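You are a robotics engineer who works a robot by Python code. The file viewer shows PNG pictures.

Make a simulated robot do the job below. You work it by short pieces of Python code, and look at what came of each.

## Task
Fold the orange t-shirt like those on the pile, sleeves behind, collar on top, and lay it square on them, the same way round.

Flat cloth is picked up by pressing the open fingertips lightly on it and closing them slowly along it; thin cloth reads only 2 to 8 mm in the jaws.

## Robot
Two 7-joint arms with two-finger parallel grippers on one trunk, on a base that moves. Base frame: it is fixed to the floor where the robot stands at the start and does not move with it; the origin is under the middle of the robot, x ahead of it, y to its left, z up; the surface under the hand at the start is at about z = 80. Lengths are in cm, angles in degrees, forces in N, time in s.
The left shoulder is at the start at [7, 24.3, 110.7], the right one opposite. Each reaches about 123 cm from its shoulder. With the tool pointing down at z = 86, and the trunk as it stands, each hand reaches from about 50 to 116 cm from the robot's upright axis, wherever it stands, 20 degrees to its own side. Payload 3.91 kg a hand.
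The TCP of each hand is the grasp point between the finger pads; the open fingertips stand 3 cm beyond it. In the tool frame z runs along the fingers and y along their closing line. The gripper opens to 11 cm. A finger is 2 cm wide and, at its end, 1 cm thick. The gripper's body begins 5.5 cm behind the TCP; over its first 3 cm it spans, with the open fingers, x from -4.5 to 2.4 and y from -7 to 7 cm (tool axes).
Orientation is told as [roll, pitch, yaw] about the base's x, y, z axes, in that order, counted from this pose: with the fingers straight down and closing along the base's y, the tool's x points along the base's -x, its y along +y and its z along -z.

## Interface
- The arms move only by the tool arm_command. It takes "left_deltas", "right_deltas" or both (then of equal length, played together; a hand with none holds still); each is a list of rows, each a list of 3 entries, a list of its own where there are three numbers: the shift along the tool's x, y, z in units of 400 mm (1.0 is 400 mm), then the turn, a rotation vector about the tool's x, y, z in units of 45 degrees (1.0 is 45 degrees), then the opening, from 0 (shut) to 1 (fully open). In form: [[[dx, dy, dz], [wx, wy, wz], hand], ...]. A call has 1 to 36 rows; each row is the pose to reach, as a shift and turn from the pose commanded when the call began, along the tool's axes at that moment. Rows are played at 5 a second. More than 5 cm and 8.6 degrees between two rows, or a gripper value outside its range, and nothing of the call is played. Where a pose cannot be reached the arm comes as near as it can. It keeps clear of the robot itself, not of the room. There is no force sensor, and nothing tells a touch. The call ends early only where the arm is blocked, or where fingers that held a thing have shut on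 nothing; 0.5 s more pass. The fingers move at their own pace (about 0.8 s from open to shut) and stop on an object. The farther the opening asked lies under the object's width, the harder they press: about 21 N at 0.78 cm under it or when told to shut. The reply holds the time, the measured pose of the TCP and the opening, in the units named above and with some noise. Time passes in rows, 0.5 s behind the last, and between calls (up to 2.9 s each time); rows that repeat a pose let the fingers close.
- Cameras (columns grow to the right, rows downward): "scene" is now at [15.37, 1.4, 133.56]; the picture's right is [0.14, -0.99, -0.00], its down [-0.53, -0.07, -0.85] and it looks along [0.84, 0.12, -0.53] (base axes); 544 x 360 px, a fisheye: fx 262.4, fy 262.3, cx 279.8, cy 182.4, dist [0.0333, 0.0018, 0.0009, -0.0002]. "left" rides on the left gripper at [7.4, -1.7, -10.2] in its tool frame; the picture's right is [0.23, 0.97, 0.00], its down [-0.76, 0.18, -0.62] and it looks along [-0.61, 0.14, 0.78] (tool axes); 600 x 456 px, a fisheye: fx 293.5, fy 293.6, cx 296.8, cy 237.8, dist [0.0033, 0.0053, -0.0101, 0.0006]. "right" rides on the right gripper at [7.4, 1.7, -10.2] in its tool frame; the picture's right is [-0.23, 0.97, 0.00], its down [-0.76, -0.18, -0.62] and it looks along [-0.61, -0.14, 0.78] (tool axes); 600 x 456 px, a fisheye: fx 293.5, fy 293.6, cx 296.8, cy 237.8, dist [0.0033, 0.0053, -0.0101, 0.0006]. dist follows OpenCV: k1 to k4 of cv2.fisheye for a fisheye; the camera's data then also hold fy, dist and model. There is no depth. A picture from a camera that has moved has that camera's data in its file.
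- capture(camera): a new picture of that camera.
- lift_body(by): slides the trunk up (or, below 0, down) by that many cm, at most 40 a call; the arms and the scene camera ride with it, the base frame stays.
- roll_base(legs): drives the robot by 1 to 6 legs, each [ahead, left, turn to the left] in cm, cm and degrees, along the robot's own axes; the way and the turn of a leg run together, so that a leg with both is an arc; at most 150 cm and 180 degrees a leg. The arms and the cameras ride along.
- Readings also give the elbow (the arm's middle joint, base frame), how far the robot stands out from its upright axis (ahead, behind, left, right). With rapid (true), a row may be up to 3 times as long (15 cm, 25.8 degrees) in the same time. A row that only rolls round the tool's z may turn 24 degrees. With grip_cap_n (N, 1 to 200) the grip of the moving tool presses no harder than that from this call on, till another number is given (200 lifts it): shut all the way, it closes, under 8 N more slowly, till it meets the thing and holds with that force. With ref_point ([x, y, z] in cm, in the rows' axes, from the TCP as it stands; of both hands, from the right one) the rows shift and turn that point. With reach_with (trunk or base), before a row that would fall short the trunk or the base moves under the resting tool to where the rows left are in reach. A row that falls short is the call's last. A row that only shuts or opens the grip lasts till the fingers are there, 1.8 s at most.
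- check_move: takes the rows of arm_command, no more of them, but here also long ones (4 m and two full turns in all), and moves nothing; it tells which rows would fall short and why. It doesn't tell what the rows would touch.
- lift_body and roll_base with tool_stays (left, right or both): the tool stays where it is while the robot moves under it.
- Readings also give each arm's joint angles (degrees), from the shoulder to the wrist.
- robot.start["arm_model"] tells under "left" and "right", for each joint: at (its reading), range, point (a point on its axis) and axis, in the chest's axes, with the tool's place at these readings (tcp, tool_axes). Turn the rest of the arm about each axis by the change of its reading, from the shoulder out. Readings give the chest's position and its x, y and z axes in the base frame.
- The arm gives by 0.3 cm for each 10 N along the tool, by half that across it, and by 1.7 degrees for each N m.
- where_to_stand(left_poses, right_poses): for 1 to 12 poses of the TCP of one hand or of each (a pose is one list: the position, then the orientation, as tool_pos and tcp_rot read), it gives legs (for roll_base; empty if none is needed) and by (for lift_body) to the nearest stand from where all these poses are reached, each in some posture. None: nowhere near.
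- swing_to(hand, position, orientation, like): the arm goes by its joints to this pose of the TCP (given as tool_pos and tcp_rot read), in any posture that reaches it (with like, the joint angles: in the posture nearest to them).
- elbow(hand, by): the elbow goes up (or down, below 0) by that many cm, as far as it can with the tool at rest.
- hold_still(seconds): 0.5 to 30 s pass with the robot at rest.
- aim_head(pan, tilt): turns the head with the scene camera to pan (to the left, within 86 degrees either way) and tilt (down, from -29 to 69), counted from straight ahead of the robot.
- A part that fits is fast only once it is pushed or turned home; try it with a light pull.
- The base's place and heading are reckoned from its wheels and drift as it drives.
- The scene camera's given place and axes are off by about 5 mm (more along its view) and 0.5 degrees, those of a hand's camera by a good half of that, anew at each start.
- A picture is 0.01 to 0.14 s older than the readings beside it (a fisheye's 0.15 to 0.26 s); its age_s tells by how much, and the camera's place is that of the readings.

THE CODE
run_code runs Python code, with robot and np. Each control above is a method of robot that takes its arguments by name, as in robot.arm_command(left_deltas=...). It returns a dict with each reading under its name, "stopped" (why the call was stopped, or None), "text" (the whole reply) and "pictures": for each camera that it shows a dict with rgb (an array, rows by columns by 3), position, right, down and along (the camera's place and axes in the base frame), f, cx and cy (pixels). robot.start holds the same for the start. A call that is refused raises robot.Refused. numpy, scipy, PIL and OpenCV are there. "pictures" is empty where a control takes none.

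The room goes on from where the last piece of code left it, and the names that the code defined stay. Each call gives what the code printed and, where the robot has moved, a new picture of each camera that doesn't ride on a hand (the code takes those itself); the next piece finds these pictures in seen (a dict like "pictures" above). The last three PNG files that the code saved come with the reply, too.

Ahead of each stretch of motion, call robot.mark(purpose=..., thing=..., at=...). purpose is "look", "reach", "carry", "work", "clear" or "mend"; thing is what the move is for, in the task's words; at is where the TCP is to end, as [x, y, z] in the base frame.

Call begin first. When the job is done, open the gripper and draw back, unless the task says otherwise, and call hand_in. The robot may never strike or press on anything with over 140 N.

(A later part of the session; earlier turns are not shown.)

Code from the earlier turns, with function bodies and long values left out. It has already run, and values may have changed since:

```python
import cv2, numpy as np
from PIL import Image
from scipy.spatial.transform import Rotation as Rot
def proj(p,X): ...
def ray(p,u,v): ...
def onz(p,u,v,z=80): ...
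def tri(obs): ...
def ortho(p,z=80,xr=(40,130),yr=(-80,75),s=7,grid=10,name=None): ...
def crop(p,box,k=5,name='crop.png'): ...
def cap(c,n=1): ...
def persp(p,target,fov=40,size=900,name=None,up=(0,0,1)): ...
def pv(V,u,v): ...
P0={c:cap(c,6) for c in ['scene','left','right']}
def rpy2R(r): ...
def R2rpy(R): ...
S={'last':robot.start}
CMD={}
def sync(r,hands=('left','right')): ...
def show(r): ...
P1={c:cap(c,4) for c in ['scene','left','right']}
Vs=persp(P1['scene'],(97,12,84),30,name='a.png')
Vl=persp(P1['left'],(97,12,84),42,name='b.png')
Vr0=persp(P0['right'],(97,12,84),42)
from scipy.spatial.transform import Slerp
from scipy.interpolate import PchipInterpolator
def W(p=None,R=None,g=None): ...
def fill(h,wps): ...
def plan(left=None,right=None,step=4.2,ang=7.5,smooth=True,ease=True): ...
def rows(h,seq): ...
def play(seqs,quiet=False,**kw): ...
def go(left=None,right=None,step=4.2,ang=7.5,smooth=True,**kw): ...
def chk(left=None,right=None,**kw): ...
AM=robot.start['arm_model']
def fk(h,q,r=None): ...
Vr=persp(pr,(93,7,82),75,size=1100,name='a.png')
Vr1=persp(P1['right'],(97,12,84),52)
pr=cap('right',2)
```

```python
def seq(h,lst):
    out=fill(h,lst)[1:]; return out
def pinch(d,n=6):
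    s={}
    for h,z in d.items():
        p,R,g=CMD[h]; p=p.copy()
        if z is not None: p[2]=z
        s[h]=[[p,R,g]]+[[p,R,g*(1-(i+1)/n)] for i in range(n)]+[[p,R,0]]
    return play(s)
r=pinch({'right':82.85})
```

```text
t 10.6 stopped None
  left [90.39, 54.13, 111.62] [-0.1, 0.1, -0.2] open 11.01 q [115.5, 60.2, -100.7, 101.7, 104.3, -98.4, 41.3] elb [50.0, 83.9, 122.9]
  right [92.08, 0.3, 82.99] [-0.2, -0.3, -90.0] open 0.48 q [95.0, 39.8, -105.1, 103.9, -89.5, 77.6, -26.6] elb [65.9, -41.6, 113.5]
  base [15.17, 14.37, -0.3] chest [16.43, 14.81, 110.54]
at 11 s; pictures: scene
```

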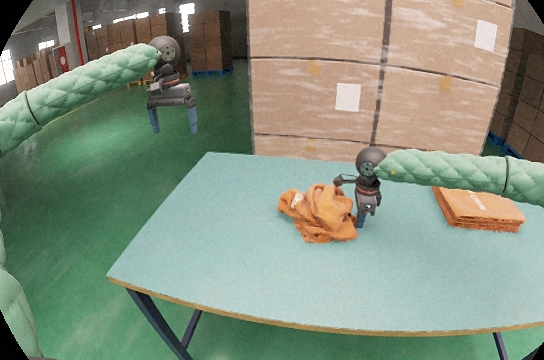

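```python
wp=[W((92.5,2,92),(0,5,-92)),W((92,9,120),(0,35,-105)),W((90,12,160),(0,70,-120))]
chk(right=wp)
robot.mark(purpose='work',thing='orange t-shirt (lift it to hang out)',at=[90,12,160])
r=go(right=wp)
```

```text
19 every row is in reach
t 15.6 stopped None
  left [90.38, 54.14, 111.61] [-0.1, 0.1, -0.2] open 11.01 q [115.5, 60.2, -100.8, 101.7, 104.3, -98.4, 41.3] elb [50.0, 83.9, 123.0]
  right [89.9, 11.98, 160.11] [-0.1, 69.7, -119.8] open 0.48 q [122.7, 35.5, -71.6, 86.7, -66.1, 56.2, 5.0] elb [60.4, -38.2, 136.5]
  base [15.17, 14.37, -0.3] chest [16.39, 14.83, 110.6]
at 16 s; pictures: scene
```

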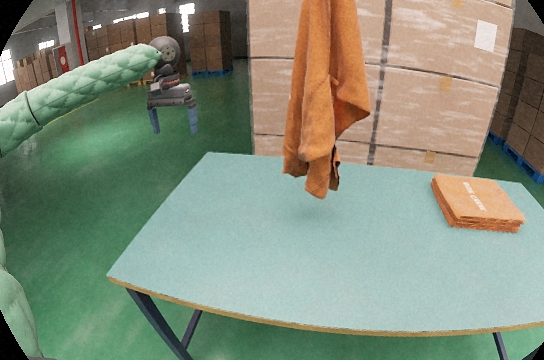

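```python
robot.mark(purpose='look',thing='orange t-shirt',at=[90,12,160])
r=robot.aim_head(pan=0,tilt=10)
P2={c:cap(c,4) for c in ['scene','left','right']}
Vs=persp(P2['scene'],(90,13,126),72,size=1100,name='a.png')
Vl=persp(P2['left'],(90,13,105),70,name='b.png')
Image.fromarray(P2['right']['rgb'][::-1,::-1]).resize((1200,912),Image.BICUBIC).save('c.png')
```

```text
at 18 s; pictures: scene, a.png, b.png, c.png
```

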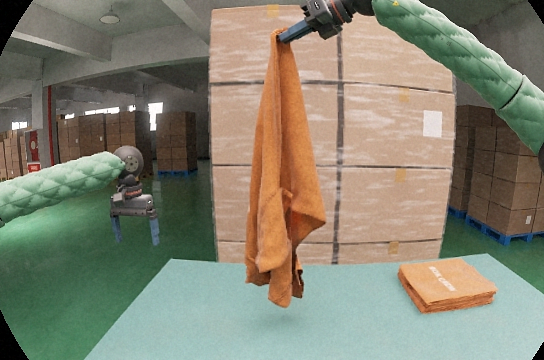

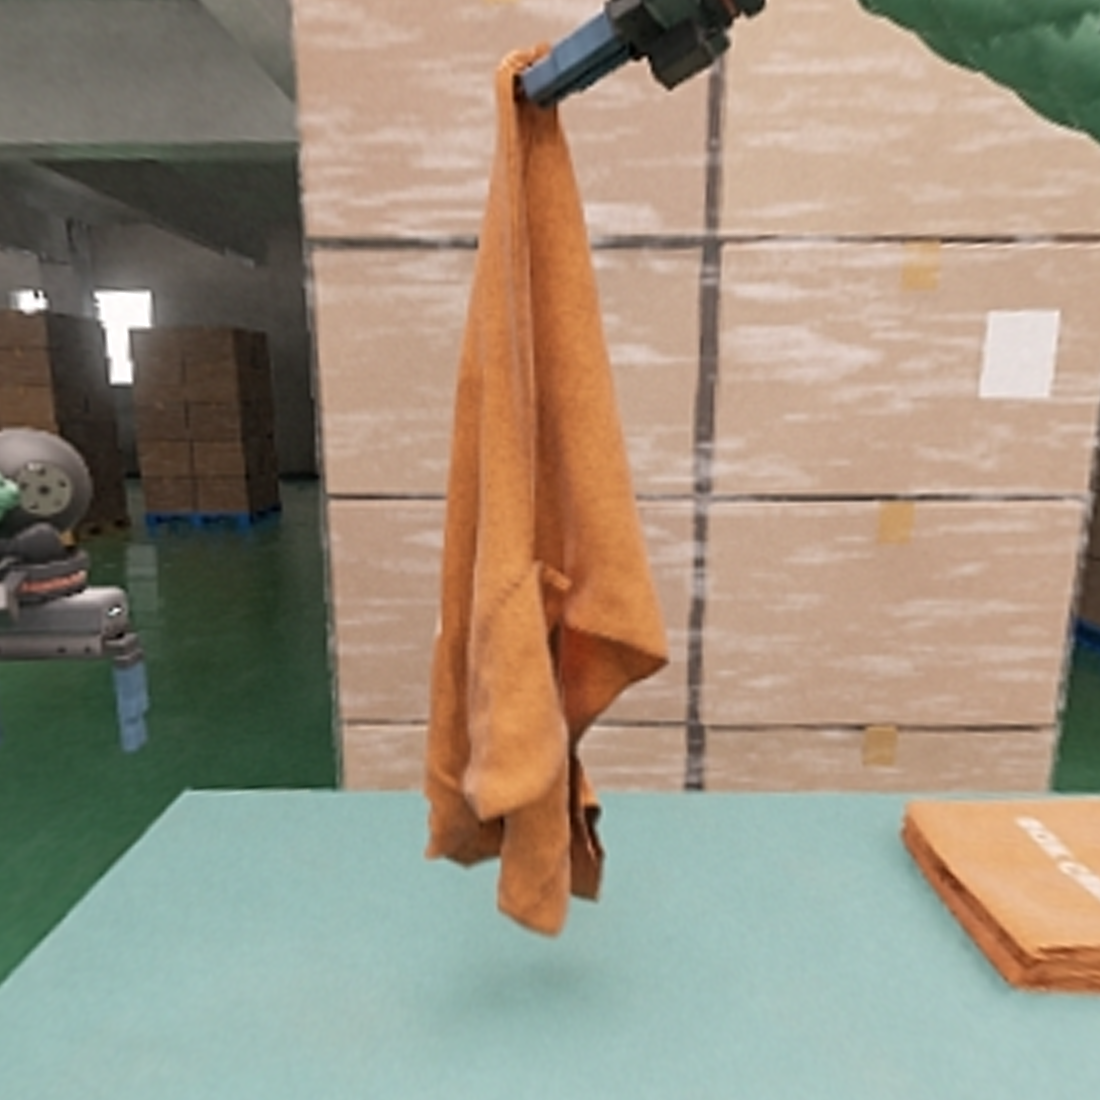

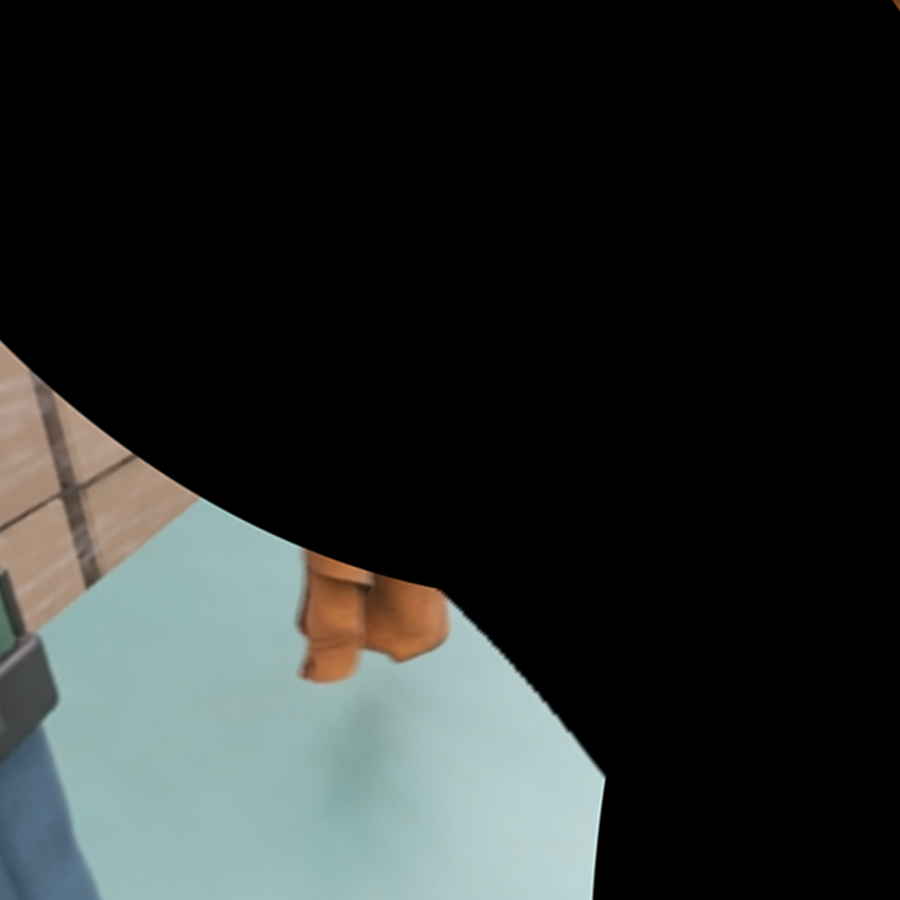

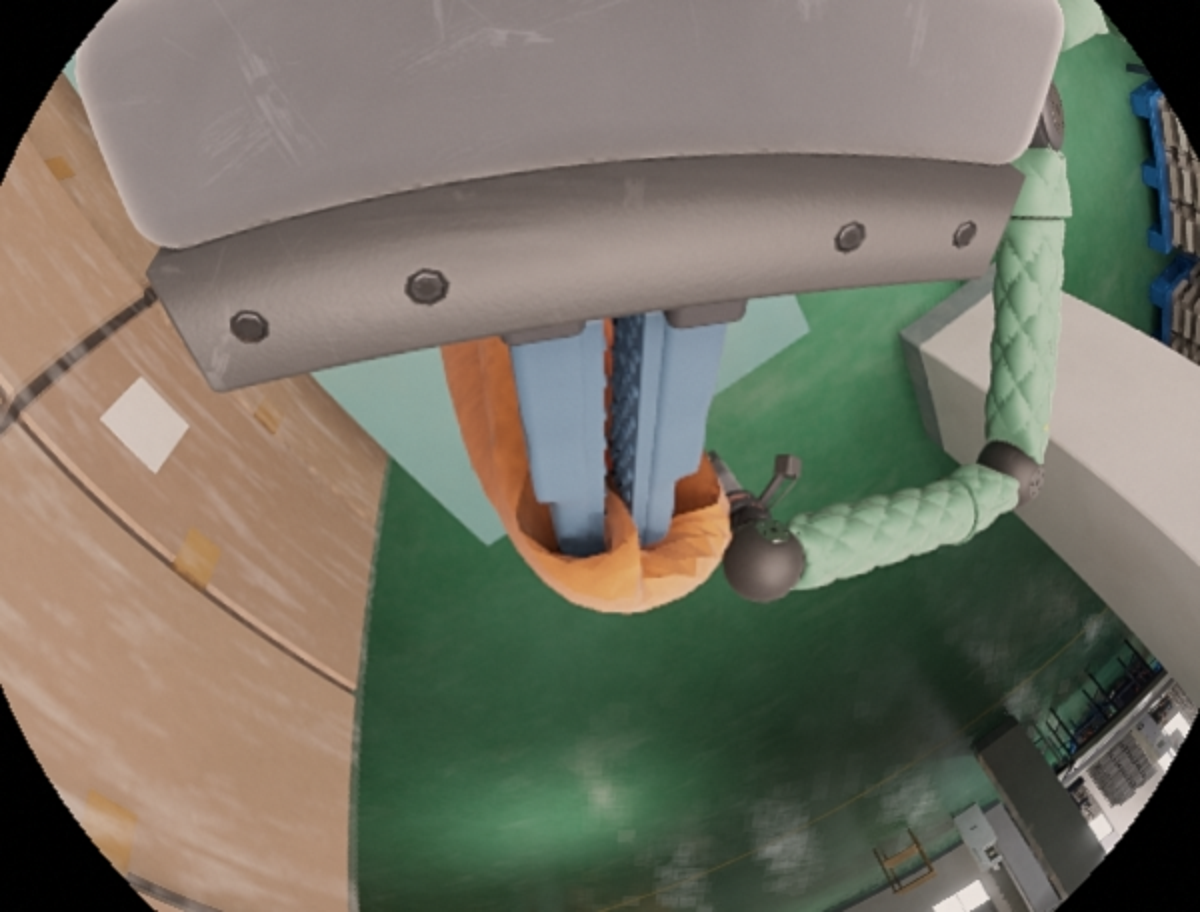

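```python
wl=[W((80,42,112),(0,-35,-10),0.8),W((76,24,113),(0,-75,-20),0.6)]
wr=[W((96,12,160),(0,66,-162)),W((102,12,160),(0,62,-205))]
chk(left=wl,right=wr)
```

```text
12 left hand would fall short: row 11, 12 (row 11: joint 4 at its end (1 is at the shoulder); short by 3.6 cm and 7.0 degrees; the last pose is in reach with the trunk moved by -10.0 cm; with reach_with the robot looks for a place from which the rows are in reach)
at 18 s; pictures: scene
```

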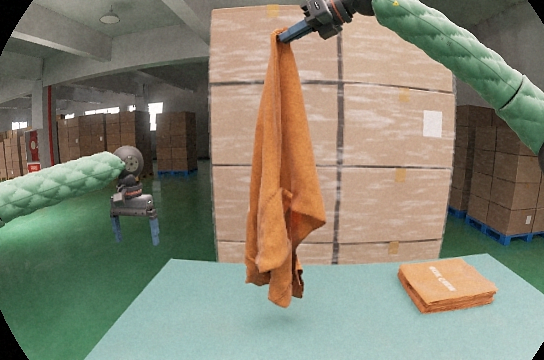

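```python
wl=[W((87,42,112),(0,-35,-10),0.8),W((83,23,114),(0,-70,-25),0.6)]
wr=[W((99,11,160),(0,66,-162)),W((107,9,160),(0,62,-205))]
chk(left=wl,right=wr)
```

```text
12 every row is in reach
at 18 s; pictures: scene
```

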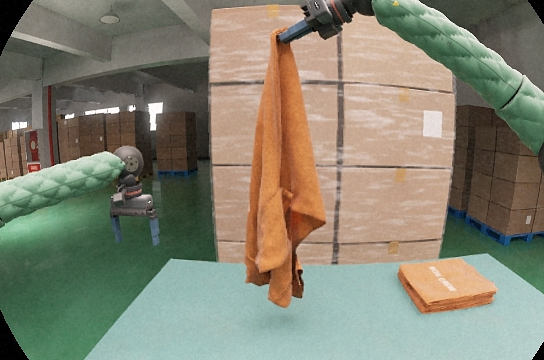

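```python
robot.mark(purpose='reach',thing='second hem corner of the orange t-shirt',at=[83,23,114])
r=go(left=wl,right=wr,ang=6)
P3={c:cap(c,3) for c in ['scene','left']}
Vs=persp(P3['scene'],(105,9,124),60,size=1100,name='a.png')
Vl=persp(P3['left'],(103,9,116),90,size=1100,name='b.png')
```

```text
t 22.4 stopped None
  left [83.07, 23.0, 113.95] [-0.4, -69.9, -24.5] open 6.69 q [106.3, 52.7, -93.1, 136.8, 36.4, -61.0, 78.8] elb [56.9, 79.5, 120.5]
  right [106.96, 9.09, 160.03] [0.6, 62.0, 155.3] open 0.48 q [138.9, 12.0, -105.7, 60.6, -104.8, 86.4, 65.6] elb [58.3, -17.5, 150.4]
  base [15.17, 14.37, -0.3] chest [16.41, 14.89, 110.57]
at 23 s; pictures: scene, a.png, b.png
```

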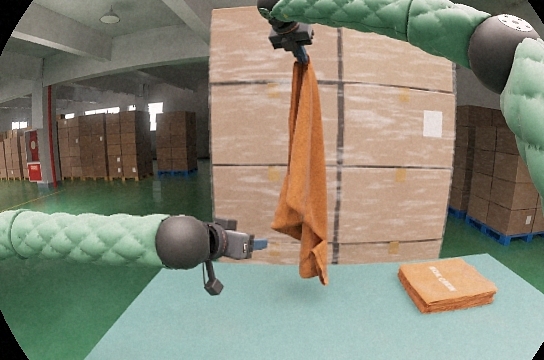

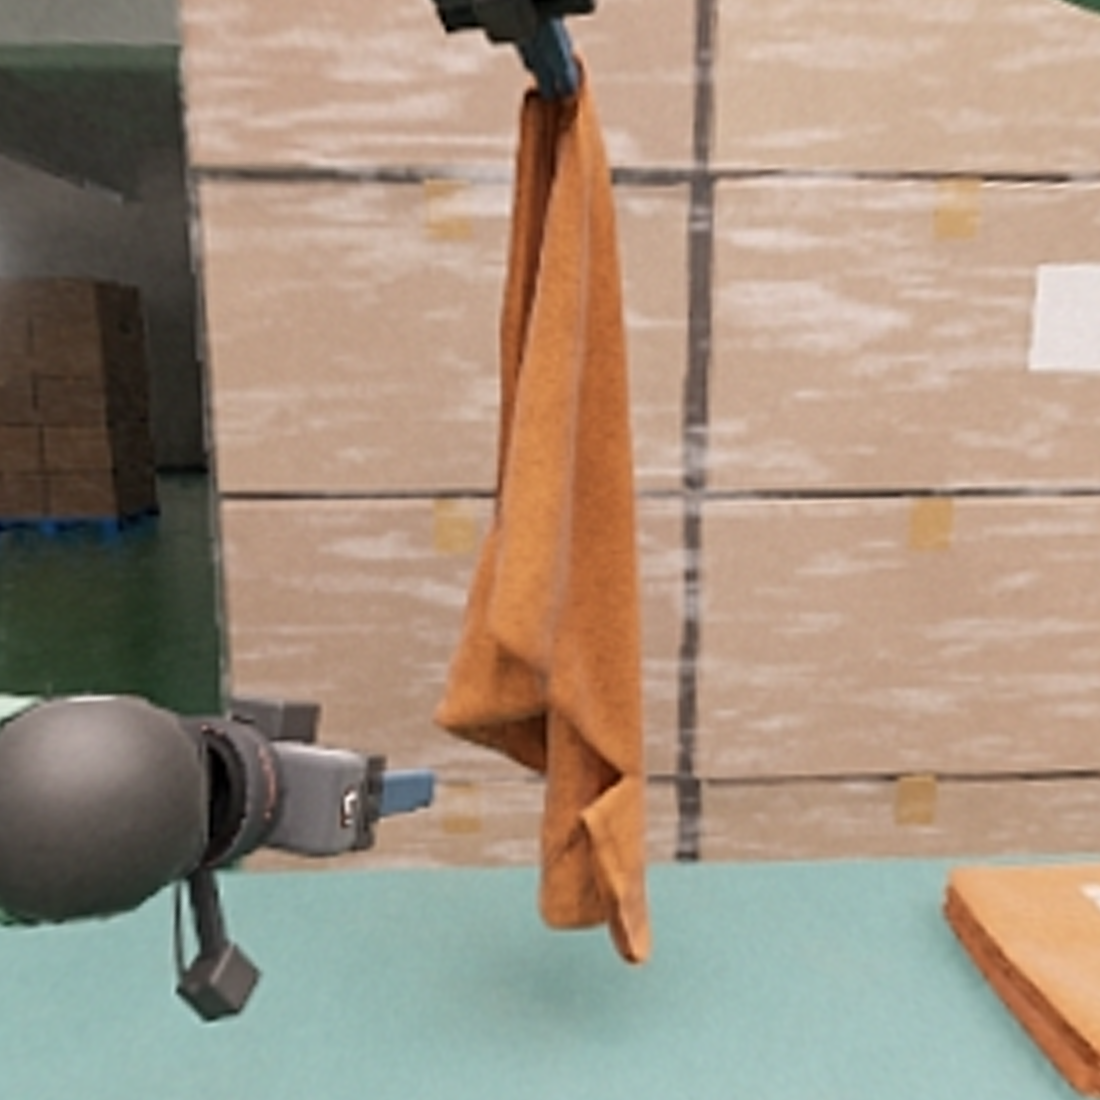

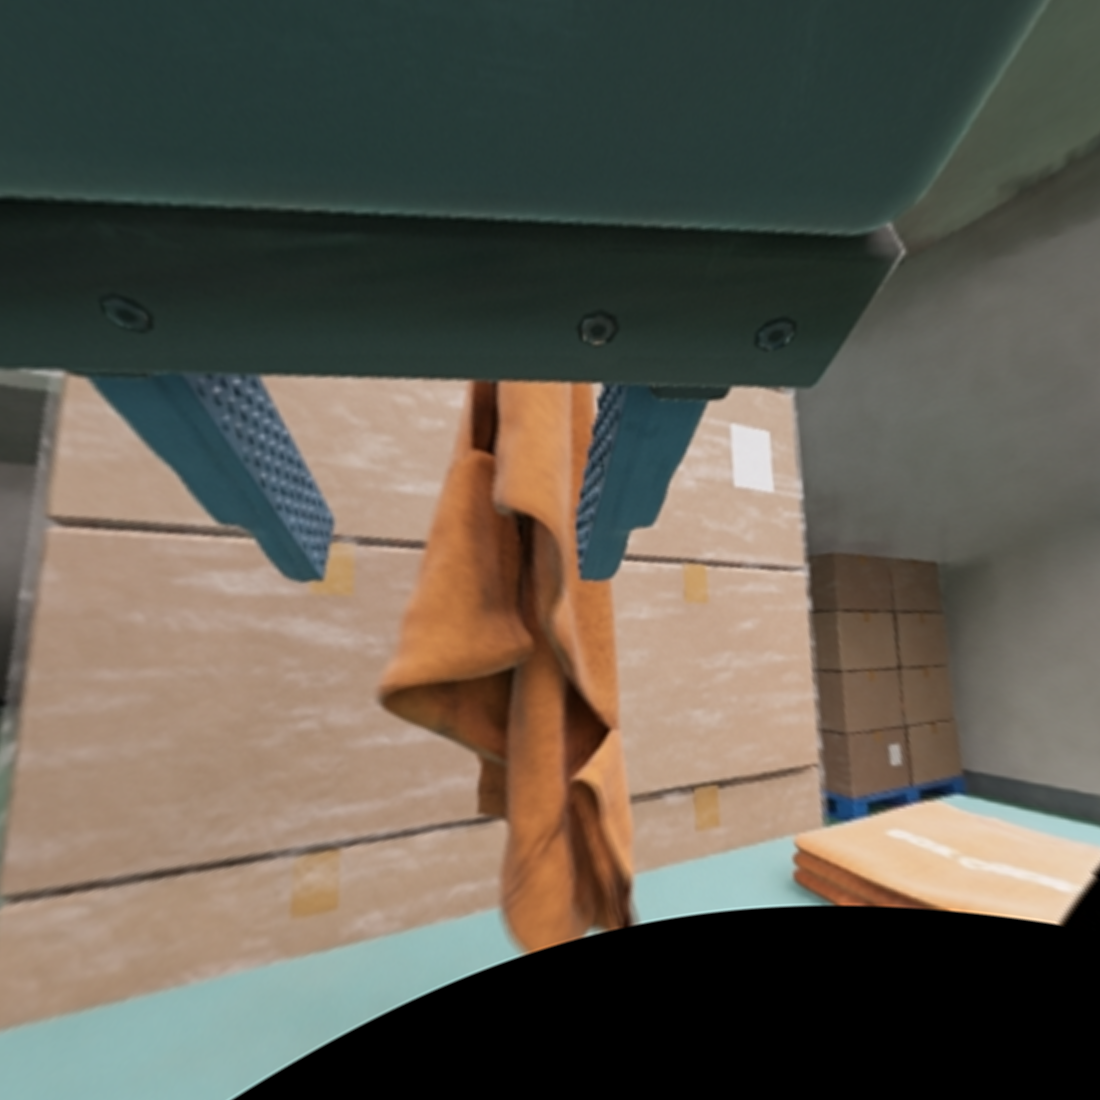

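```python
P4={c:cap(c,3) for c in ['scene','left']}
Vs=persp(P4['scene'],(102,11,114),30,size=900,name='a.png')
Vl=persp(P4['left'],(102,12,115),60,size=900,name='b.png')
```

```text
at 26 s; pictures: a.png, b.png
```

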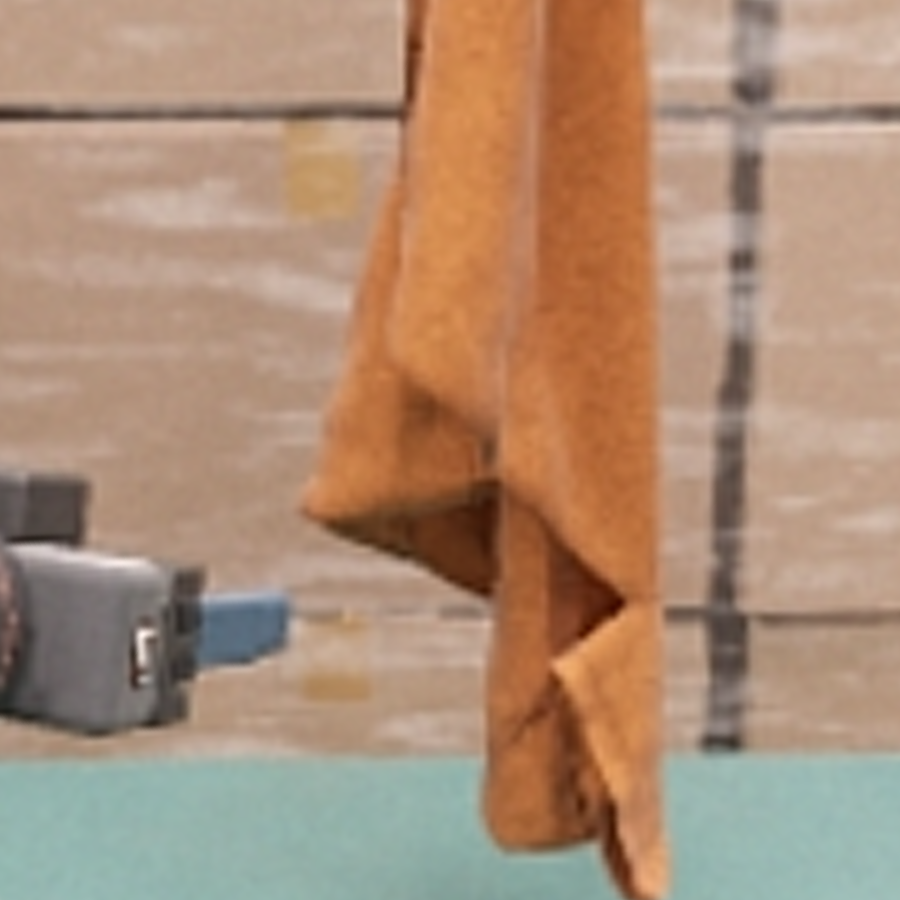

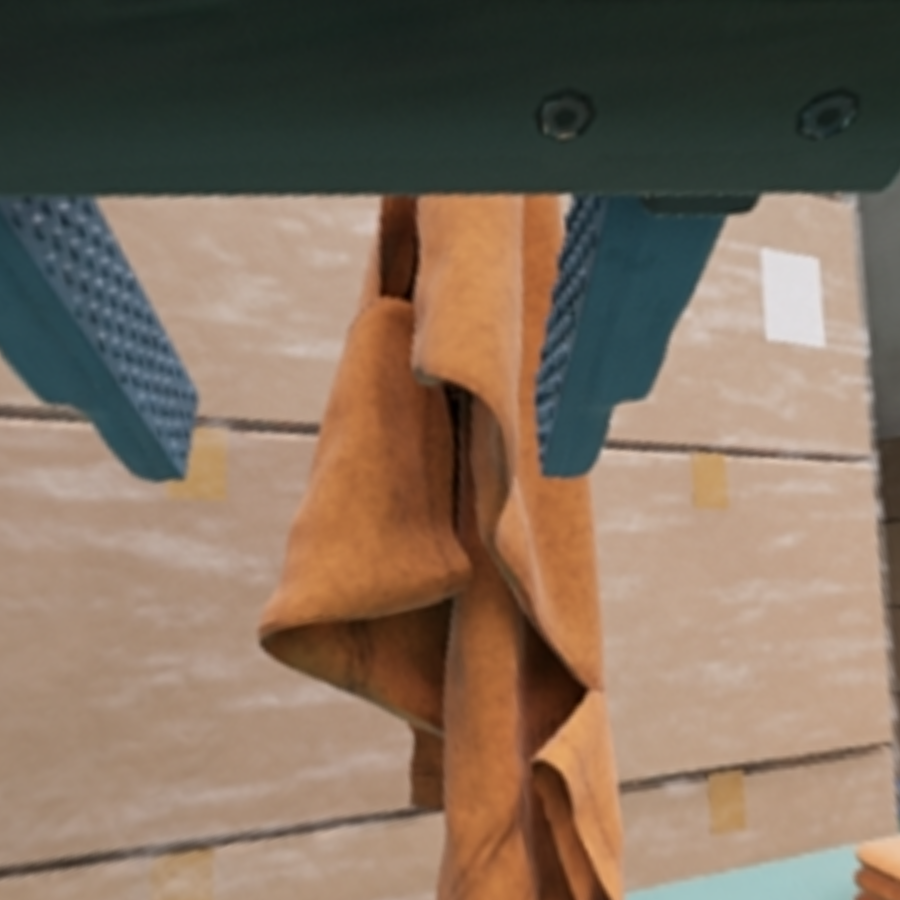

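```python
for a,b in [((392,355),(415,372)),((305,511),(260,638)),((625,600),(588,690)),((555,665),(535,762)),((492,425),(505,415)),((497,465),(497,545))]:
    print(tri([pv(Vs,*a),pv(Vl,*b)]))
Vl=persp(P4['left'],(100,13,116),25,size=900,name='b.png')
```

```text
(array([102.22798226,  13.54933966, 118.35567497]), [array([-0.1, -0.1]), array([-0.2, -0.3])])
(array([114.72048244,  17.64682502, 106.26414249]), [array([0.9, 0.9]), array([1.6, 2.4])])
(array([107.05899546,   1.82769106, 103.80728392]), [array([0.7, 1.7]), array([1.4, 3.8])])
(array([106.71133614,   5.32417708, 100.57706215]), [array([0.6, 1.6]), array([1.1, 3.6])])
(array([100.31925027,   9.68659689, 116.07655866]), [array([-1.5, -1.5]), array([-3. , -3.9])])
(array([105.66004915,   8.18142773, 111.43136825]), [array([1.3, 1.9]), array([2.5, 4.5])])
at 26 s; pictures: b.png
```

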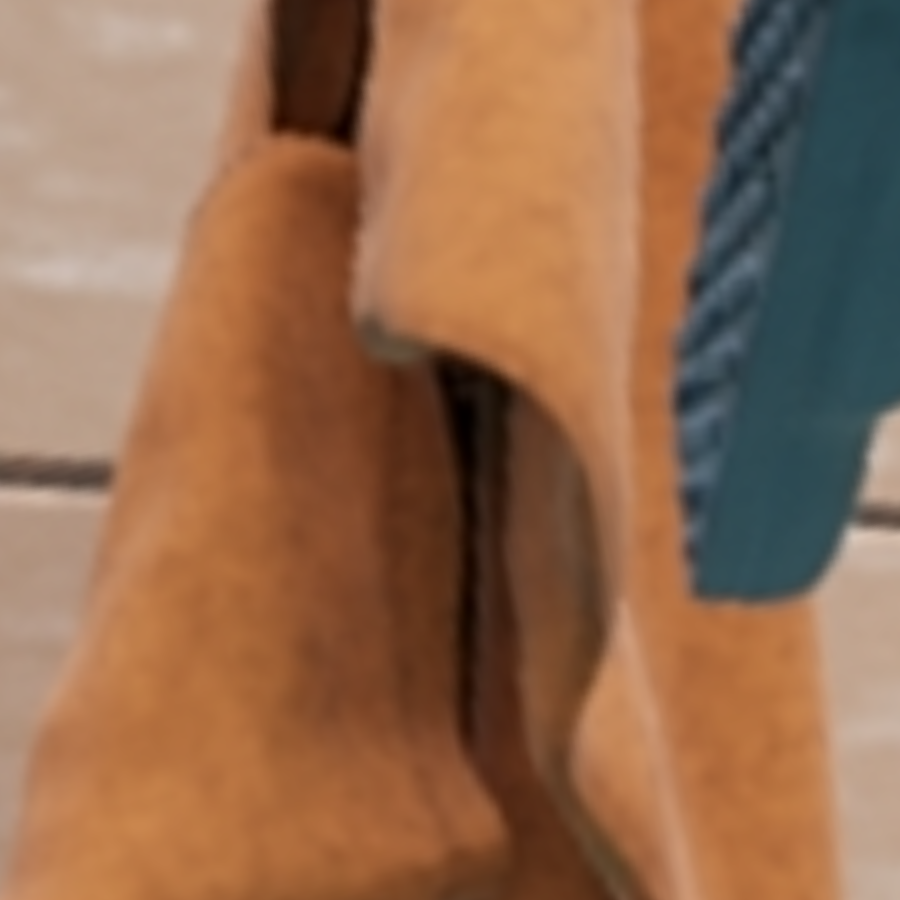

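```python
robot.mark(purpose='reach',thing='second hem corner of the orange t-shirt',at=[97,21,120])
r=go(left=[W((96.5,21.5,120.5),(0,-78,-58),0.5)])
P5={c:cap(c,2) for c in ['scene','left']}
Vl2=persp(P5['left'],(103,13,118),60,size=900,name='b.png')
Vs2=persp(P5['scene'],(102,11,114),30,size=900,name='a.png')
```

```text
t 28.8 stopped None
  left [96.48, 21.48, 120.55] [-0.7, -78.1, -57.4] open 5.61 q [118.5, 49.6, -109.5, 111.6, 104.2, -7.8, 3.3] elb [56.4, 77.7, 127.6]
  right [106.92, 9.08, 160.05] [0.6, 62.1, 155.3] open 0.48 q [139.0, 12.1, -105.7, 60.8, -104.8, 86.4, 65.6] elb [58.2, -17.5, 150.5]
  base [15.17, 14.37, -0.3] chest [16.46, 14.91, 110.58]
at 29 s; pictures: scene, b.png, a.png
```

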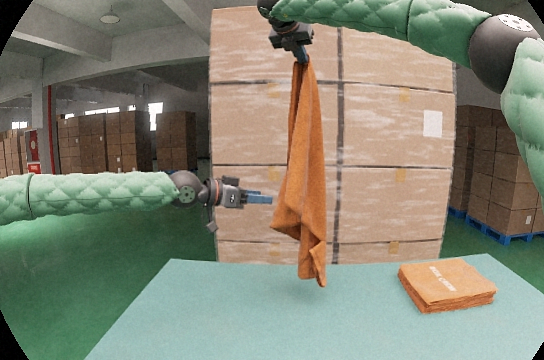

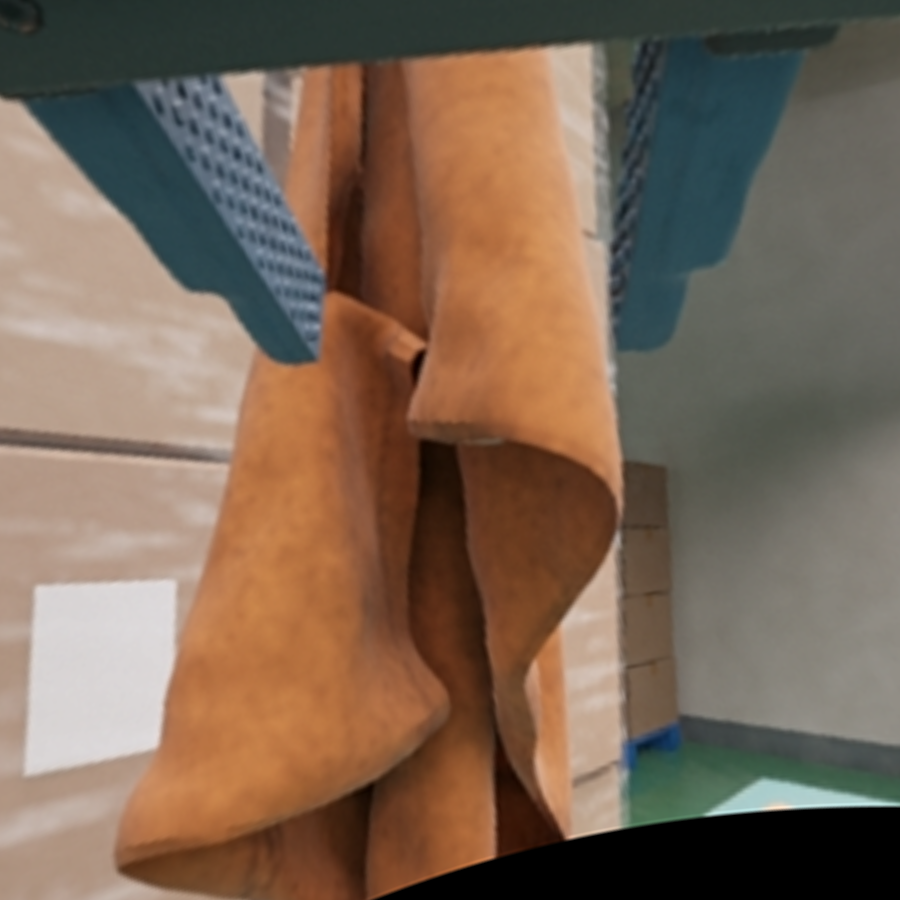

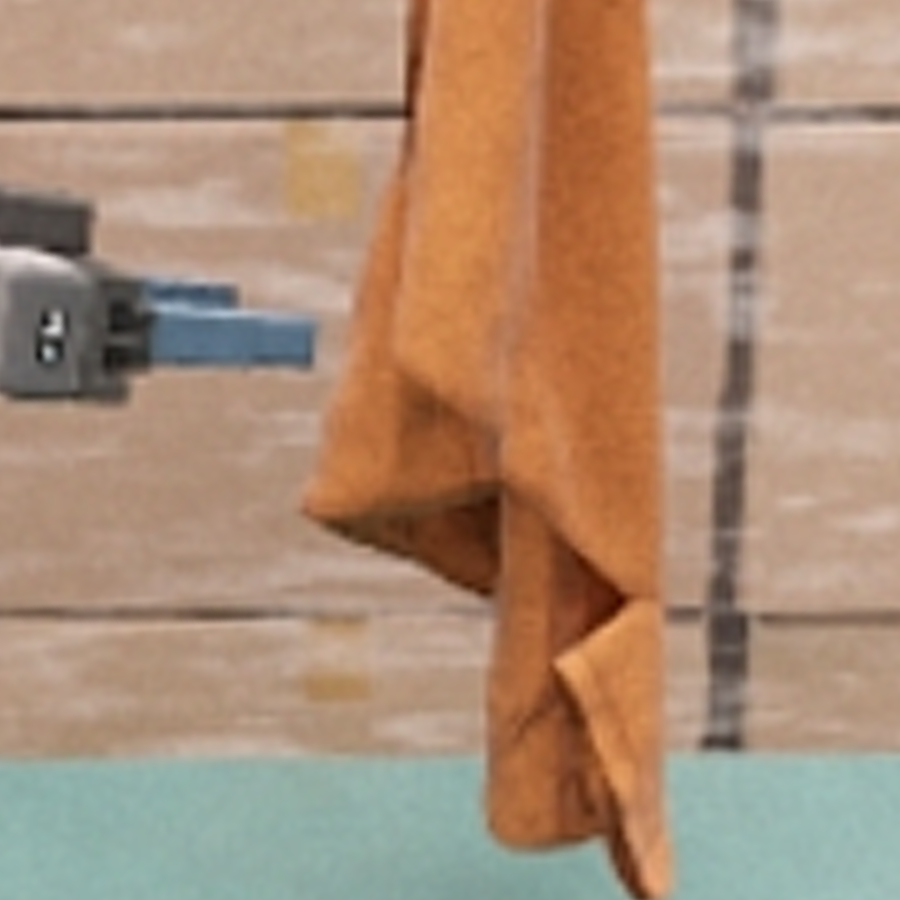

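```python
def toV(V,X):
    d=np.asarray(X)-V['position']; z=d@V['a']
    return np.stack([V['size']/2+V['f']*(d@V['r'])/z,V['size']/2+V['f']*(d@V['d'])/z],-1)
def epi(Va,pts,Vb,ts,name):
    im=Vb['rgb'].copy(); cols=[(255,0,0),(0,255,0),(0,0,255),(255,255,0),(255,0,255),(0,255,255)]
    for (u,v),c in zip(pts,cols):
        d=ray(*pv(Va,u,v))
        for t in ts:
            q=toV(Vb,Va['position']+t*d).astype(int); cv2.circle(im,tuple(map(int,q)),3,c,-1); cv2.putText(im,str(t),(int(q[0]),int(q[1])-5),0,0.35,c,1)
    Image.fromarray(im).save(name)
Vz=persp(P5['left'],(103,12.5,118),28,size=900,name='a.png')
pts=[(410,425),(497,440),(620,500),(525,680),(420,350)]
epi(Vl2,pts,Vl,range(14,30),'b.png')
for u,v in pts:
    d=ray(*pv(Vl2,u,v)); print([np.round(Vl2['position']+t*d,1) for t in (18,20,22)])
```

```text
[array([100.9,  17. , 118.1]), array([102.2,  15.6, 118.4]), array([103.6,  14.1, 118.6])]
[array([ 99.4,  15.8, 117.7]), array([100.5,  14.1, 118. ]), array([101.7,  12.5, 118.2])]
[array([ 97.1,  14.2, 116.3]), array([ 98. ,  12.4, 116.4]), array([ 98.9,  10.7, 116.5])]
[array([ 98.8,  15.5, 112.4]), array([ 99.9,  13.9, 112. ]), array([101. ,  12.2, 111.7])]
[array([100.5,  17.1, 119.7]), array([101.8,  15.7, 120.2]), array([103.1,  14.2, 120.7])]
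at 29 s; pictures: a.png, b.png
```

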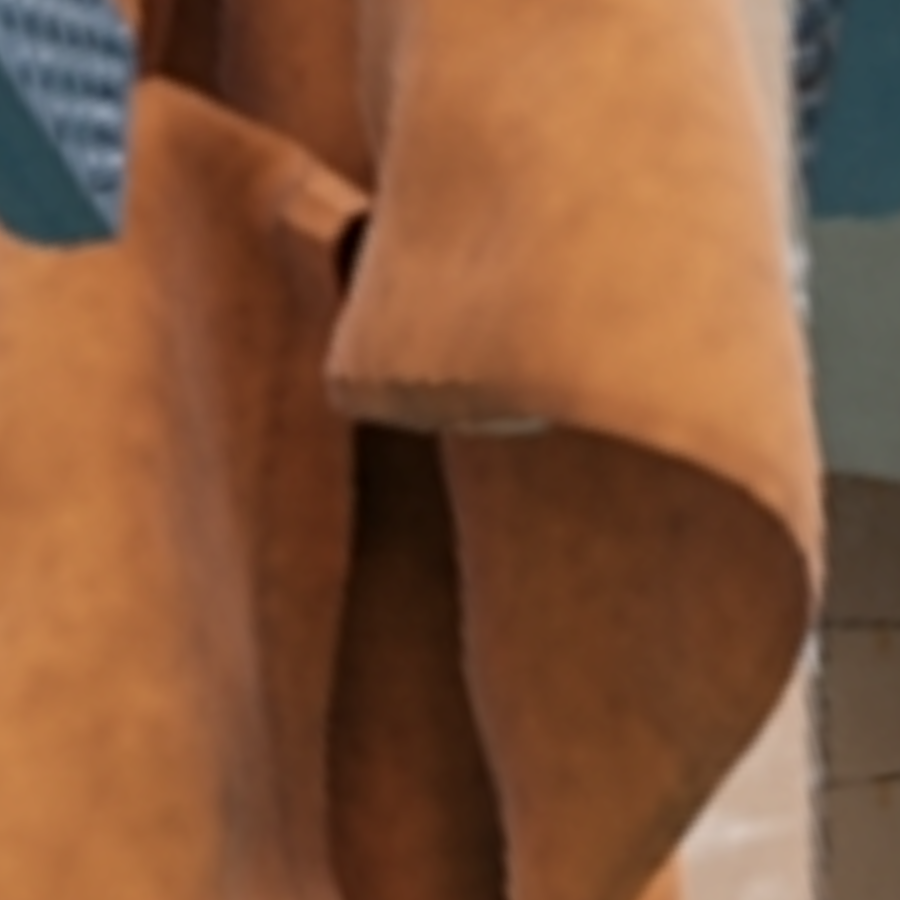

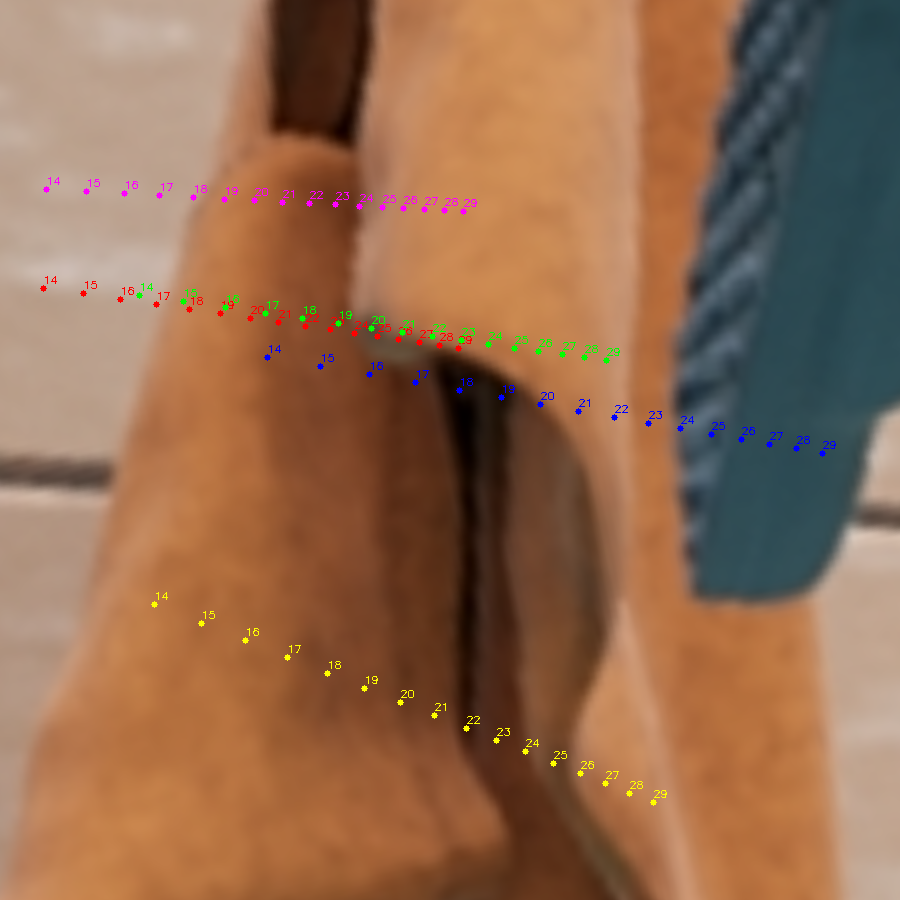

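```python
wl=[W((101.5,21,122.5),(0,-71,-87),0.5),W((106.6,18.2,123.4),(0,-65,-113),0.5)]
chk(left=wl)
r=go(left=wl)
P6={c:cap(c,2) for c in ['scene','left']}
Vl3=persp(P6['left'],(104,12,119),60,size=900,name='b.png')
Vs3=persp(P6['scene'],(102,11,116),30,size=900,name='a.png')
```

```text
8 every row is in reach
t 31.7 stopped None
  left [106.47, 18.12, 123.49] [0.4, -65.1, -113.3] open 5.61 q [92.9, 25.9, -68.1, 64.3, 143.1, -86.7, -64.7] elb [72.5, 59.3, 114.5]
  right [106.87, 9.13, 160.08] [0.6, 62.1, 155.4] open 0.48 q [139.4, 11.9, -106.1, 60.9, -104.4, 86.4, 65.8] elb [57.9, -17.4, 150.7]
  base [15.17, 14.38, -0.3] chest [16.64, 14.77, 110.55]
at 32 s; pictures: scene, b.png, a.png
```

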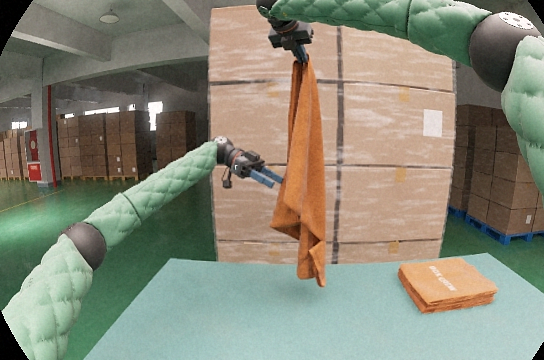

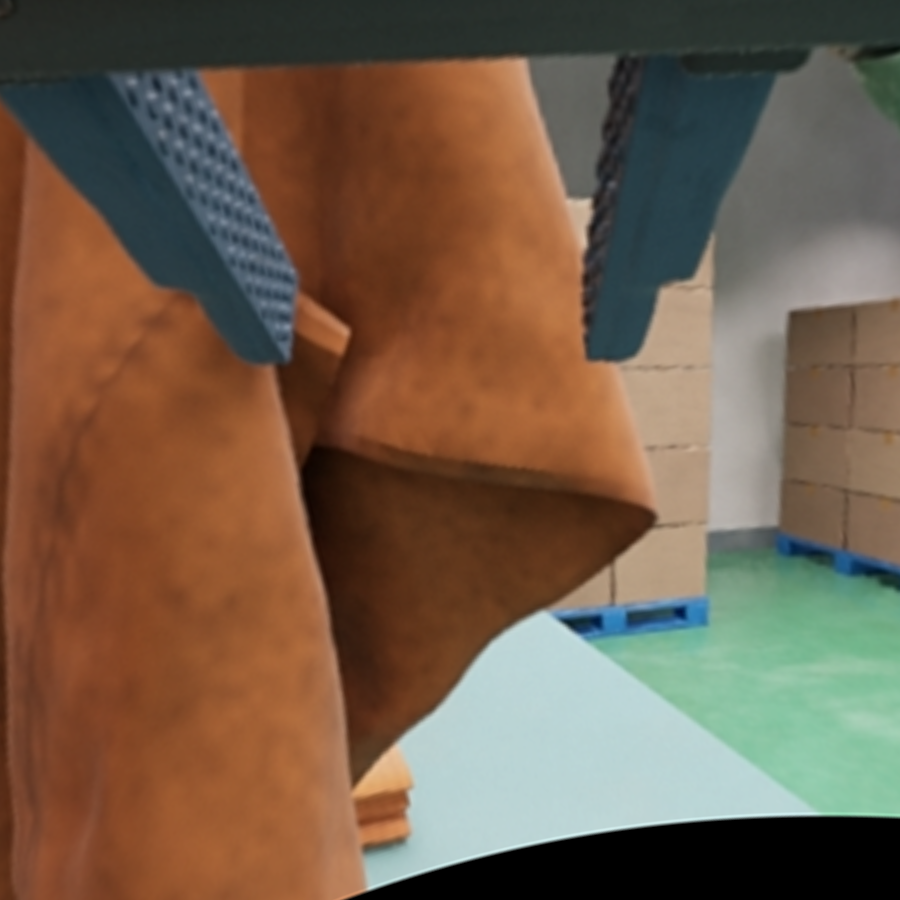

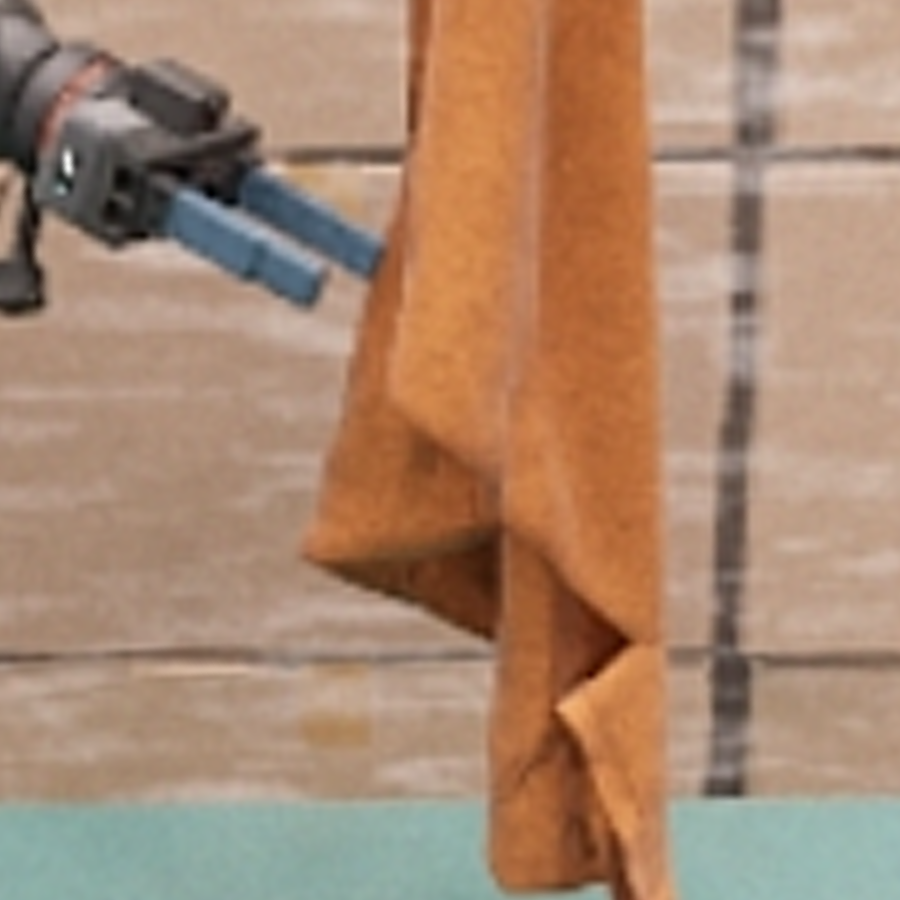

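```python
print('cuff',tri([pv(Vl3,350,335),pv(Vl2,425,345)]))
print('bend',tri([pv(Vl3,655,515),pv(Vl2,620,500)]))
print('valley',tri([pv(Vl3,330,440),pv(Vl2,410,425)]))
def gain(im,g=0.7): return (255*(im/255.)**g).astype(np.uint8)
A=persp(P5['left'],(106,11,122),30,size=700); B=persp(P6['left'],(106,11,121),45,size=700)
Image.fromarray(gain(np.hstack([A['rgb'],B['rgb']]))).save('a.png')
C=persp(P4['left'],(106,11,120),22,size=700); D=persp(P2['scene'],(90,9,120),22,size=700)
Image.fromarray(gain(np.hstack([C['rgb'],D['rgb']]))).save('b.png')
pr=cap('right',2); Image.fromarray(pr['rgb'][::-1,::-1]).resize((1200,912),Image.BICUBIC).save('c.png')
```

```text
cuff (array([106.12134226,  10.53116734, 121.94588125]), [array([-0.9,  1.6]), array([ 0.5, -1.3])])
bend (array([ 98.15706415,  11.94247852, 116.73672658]), [array([ 1.5, -3.7]), array([-1.8,  3.9])])
valley (array([106.69855286,  10.63004248, 119.27556099]), [array([-0.5,  0.9]), array([ 0.4, -0.7])])
at 33 s; pictures: a.png, b.png, c.png
```

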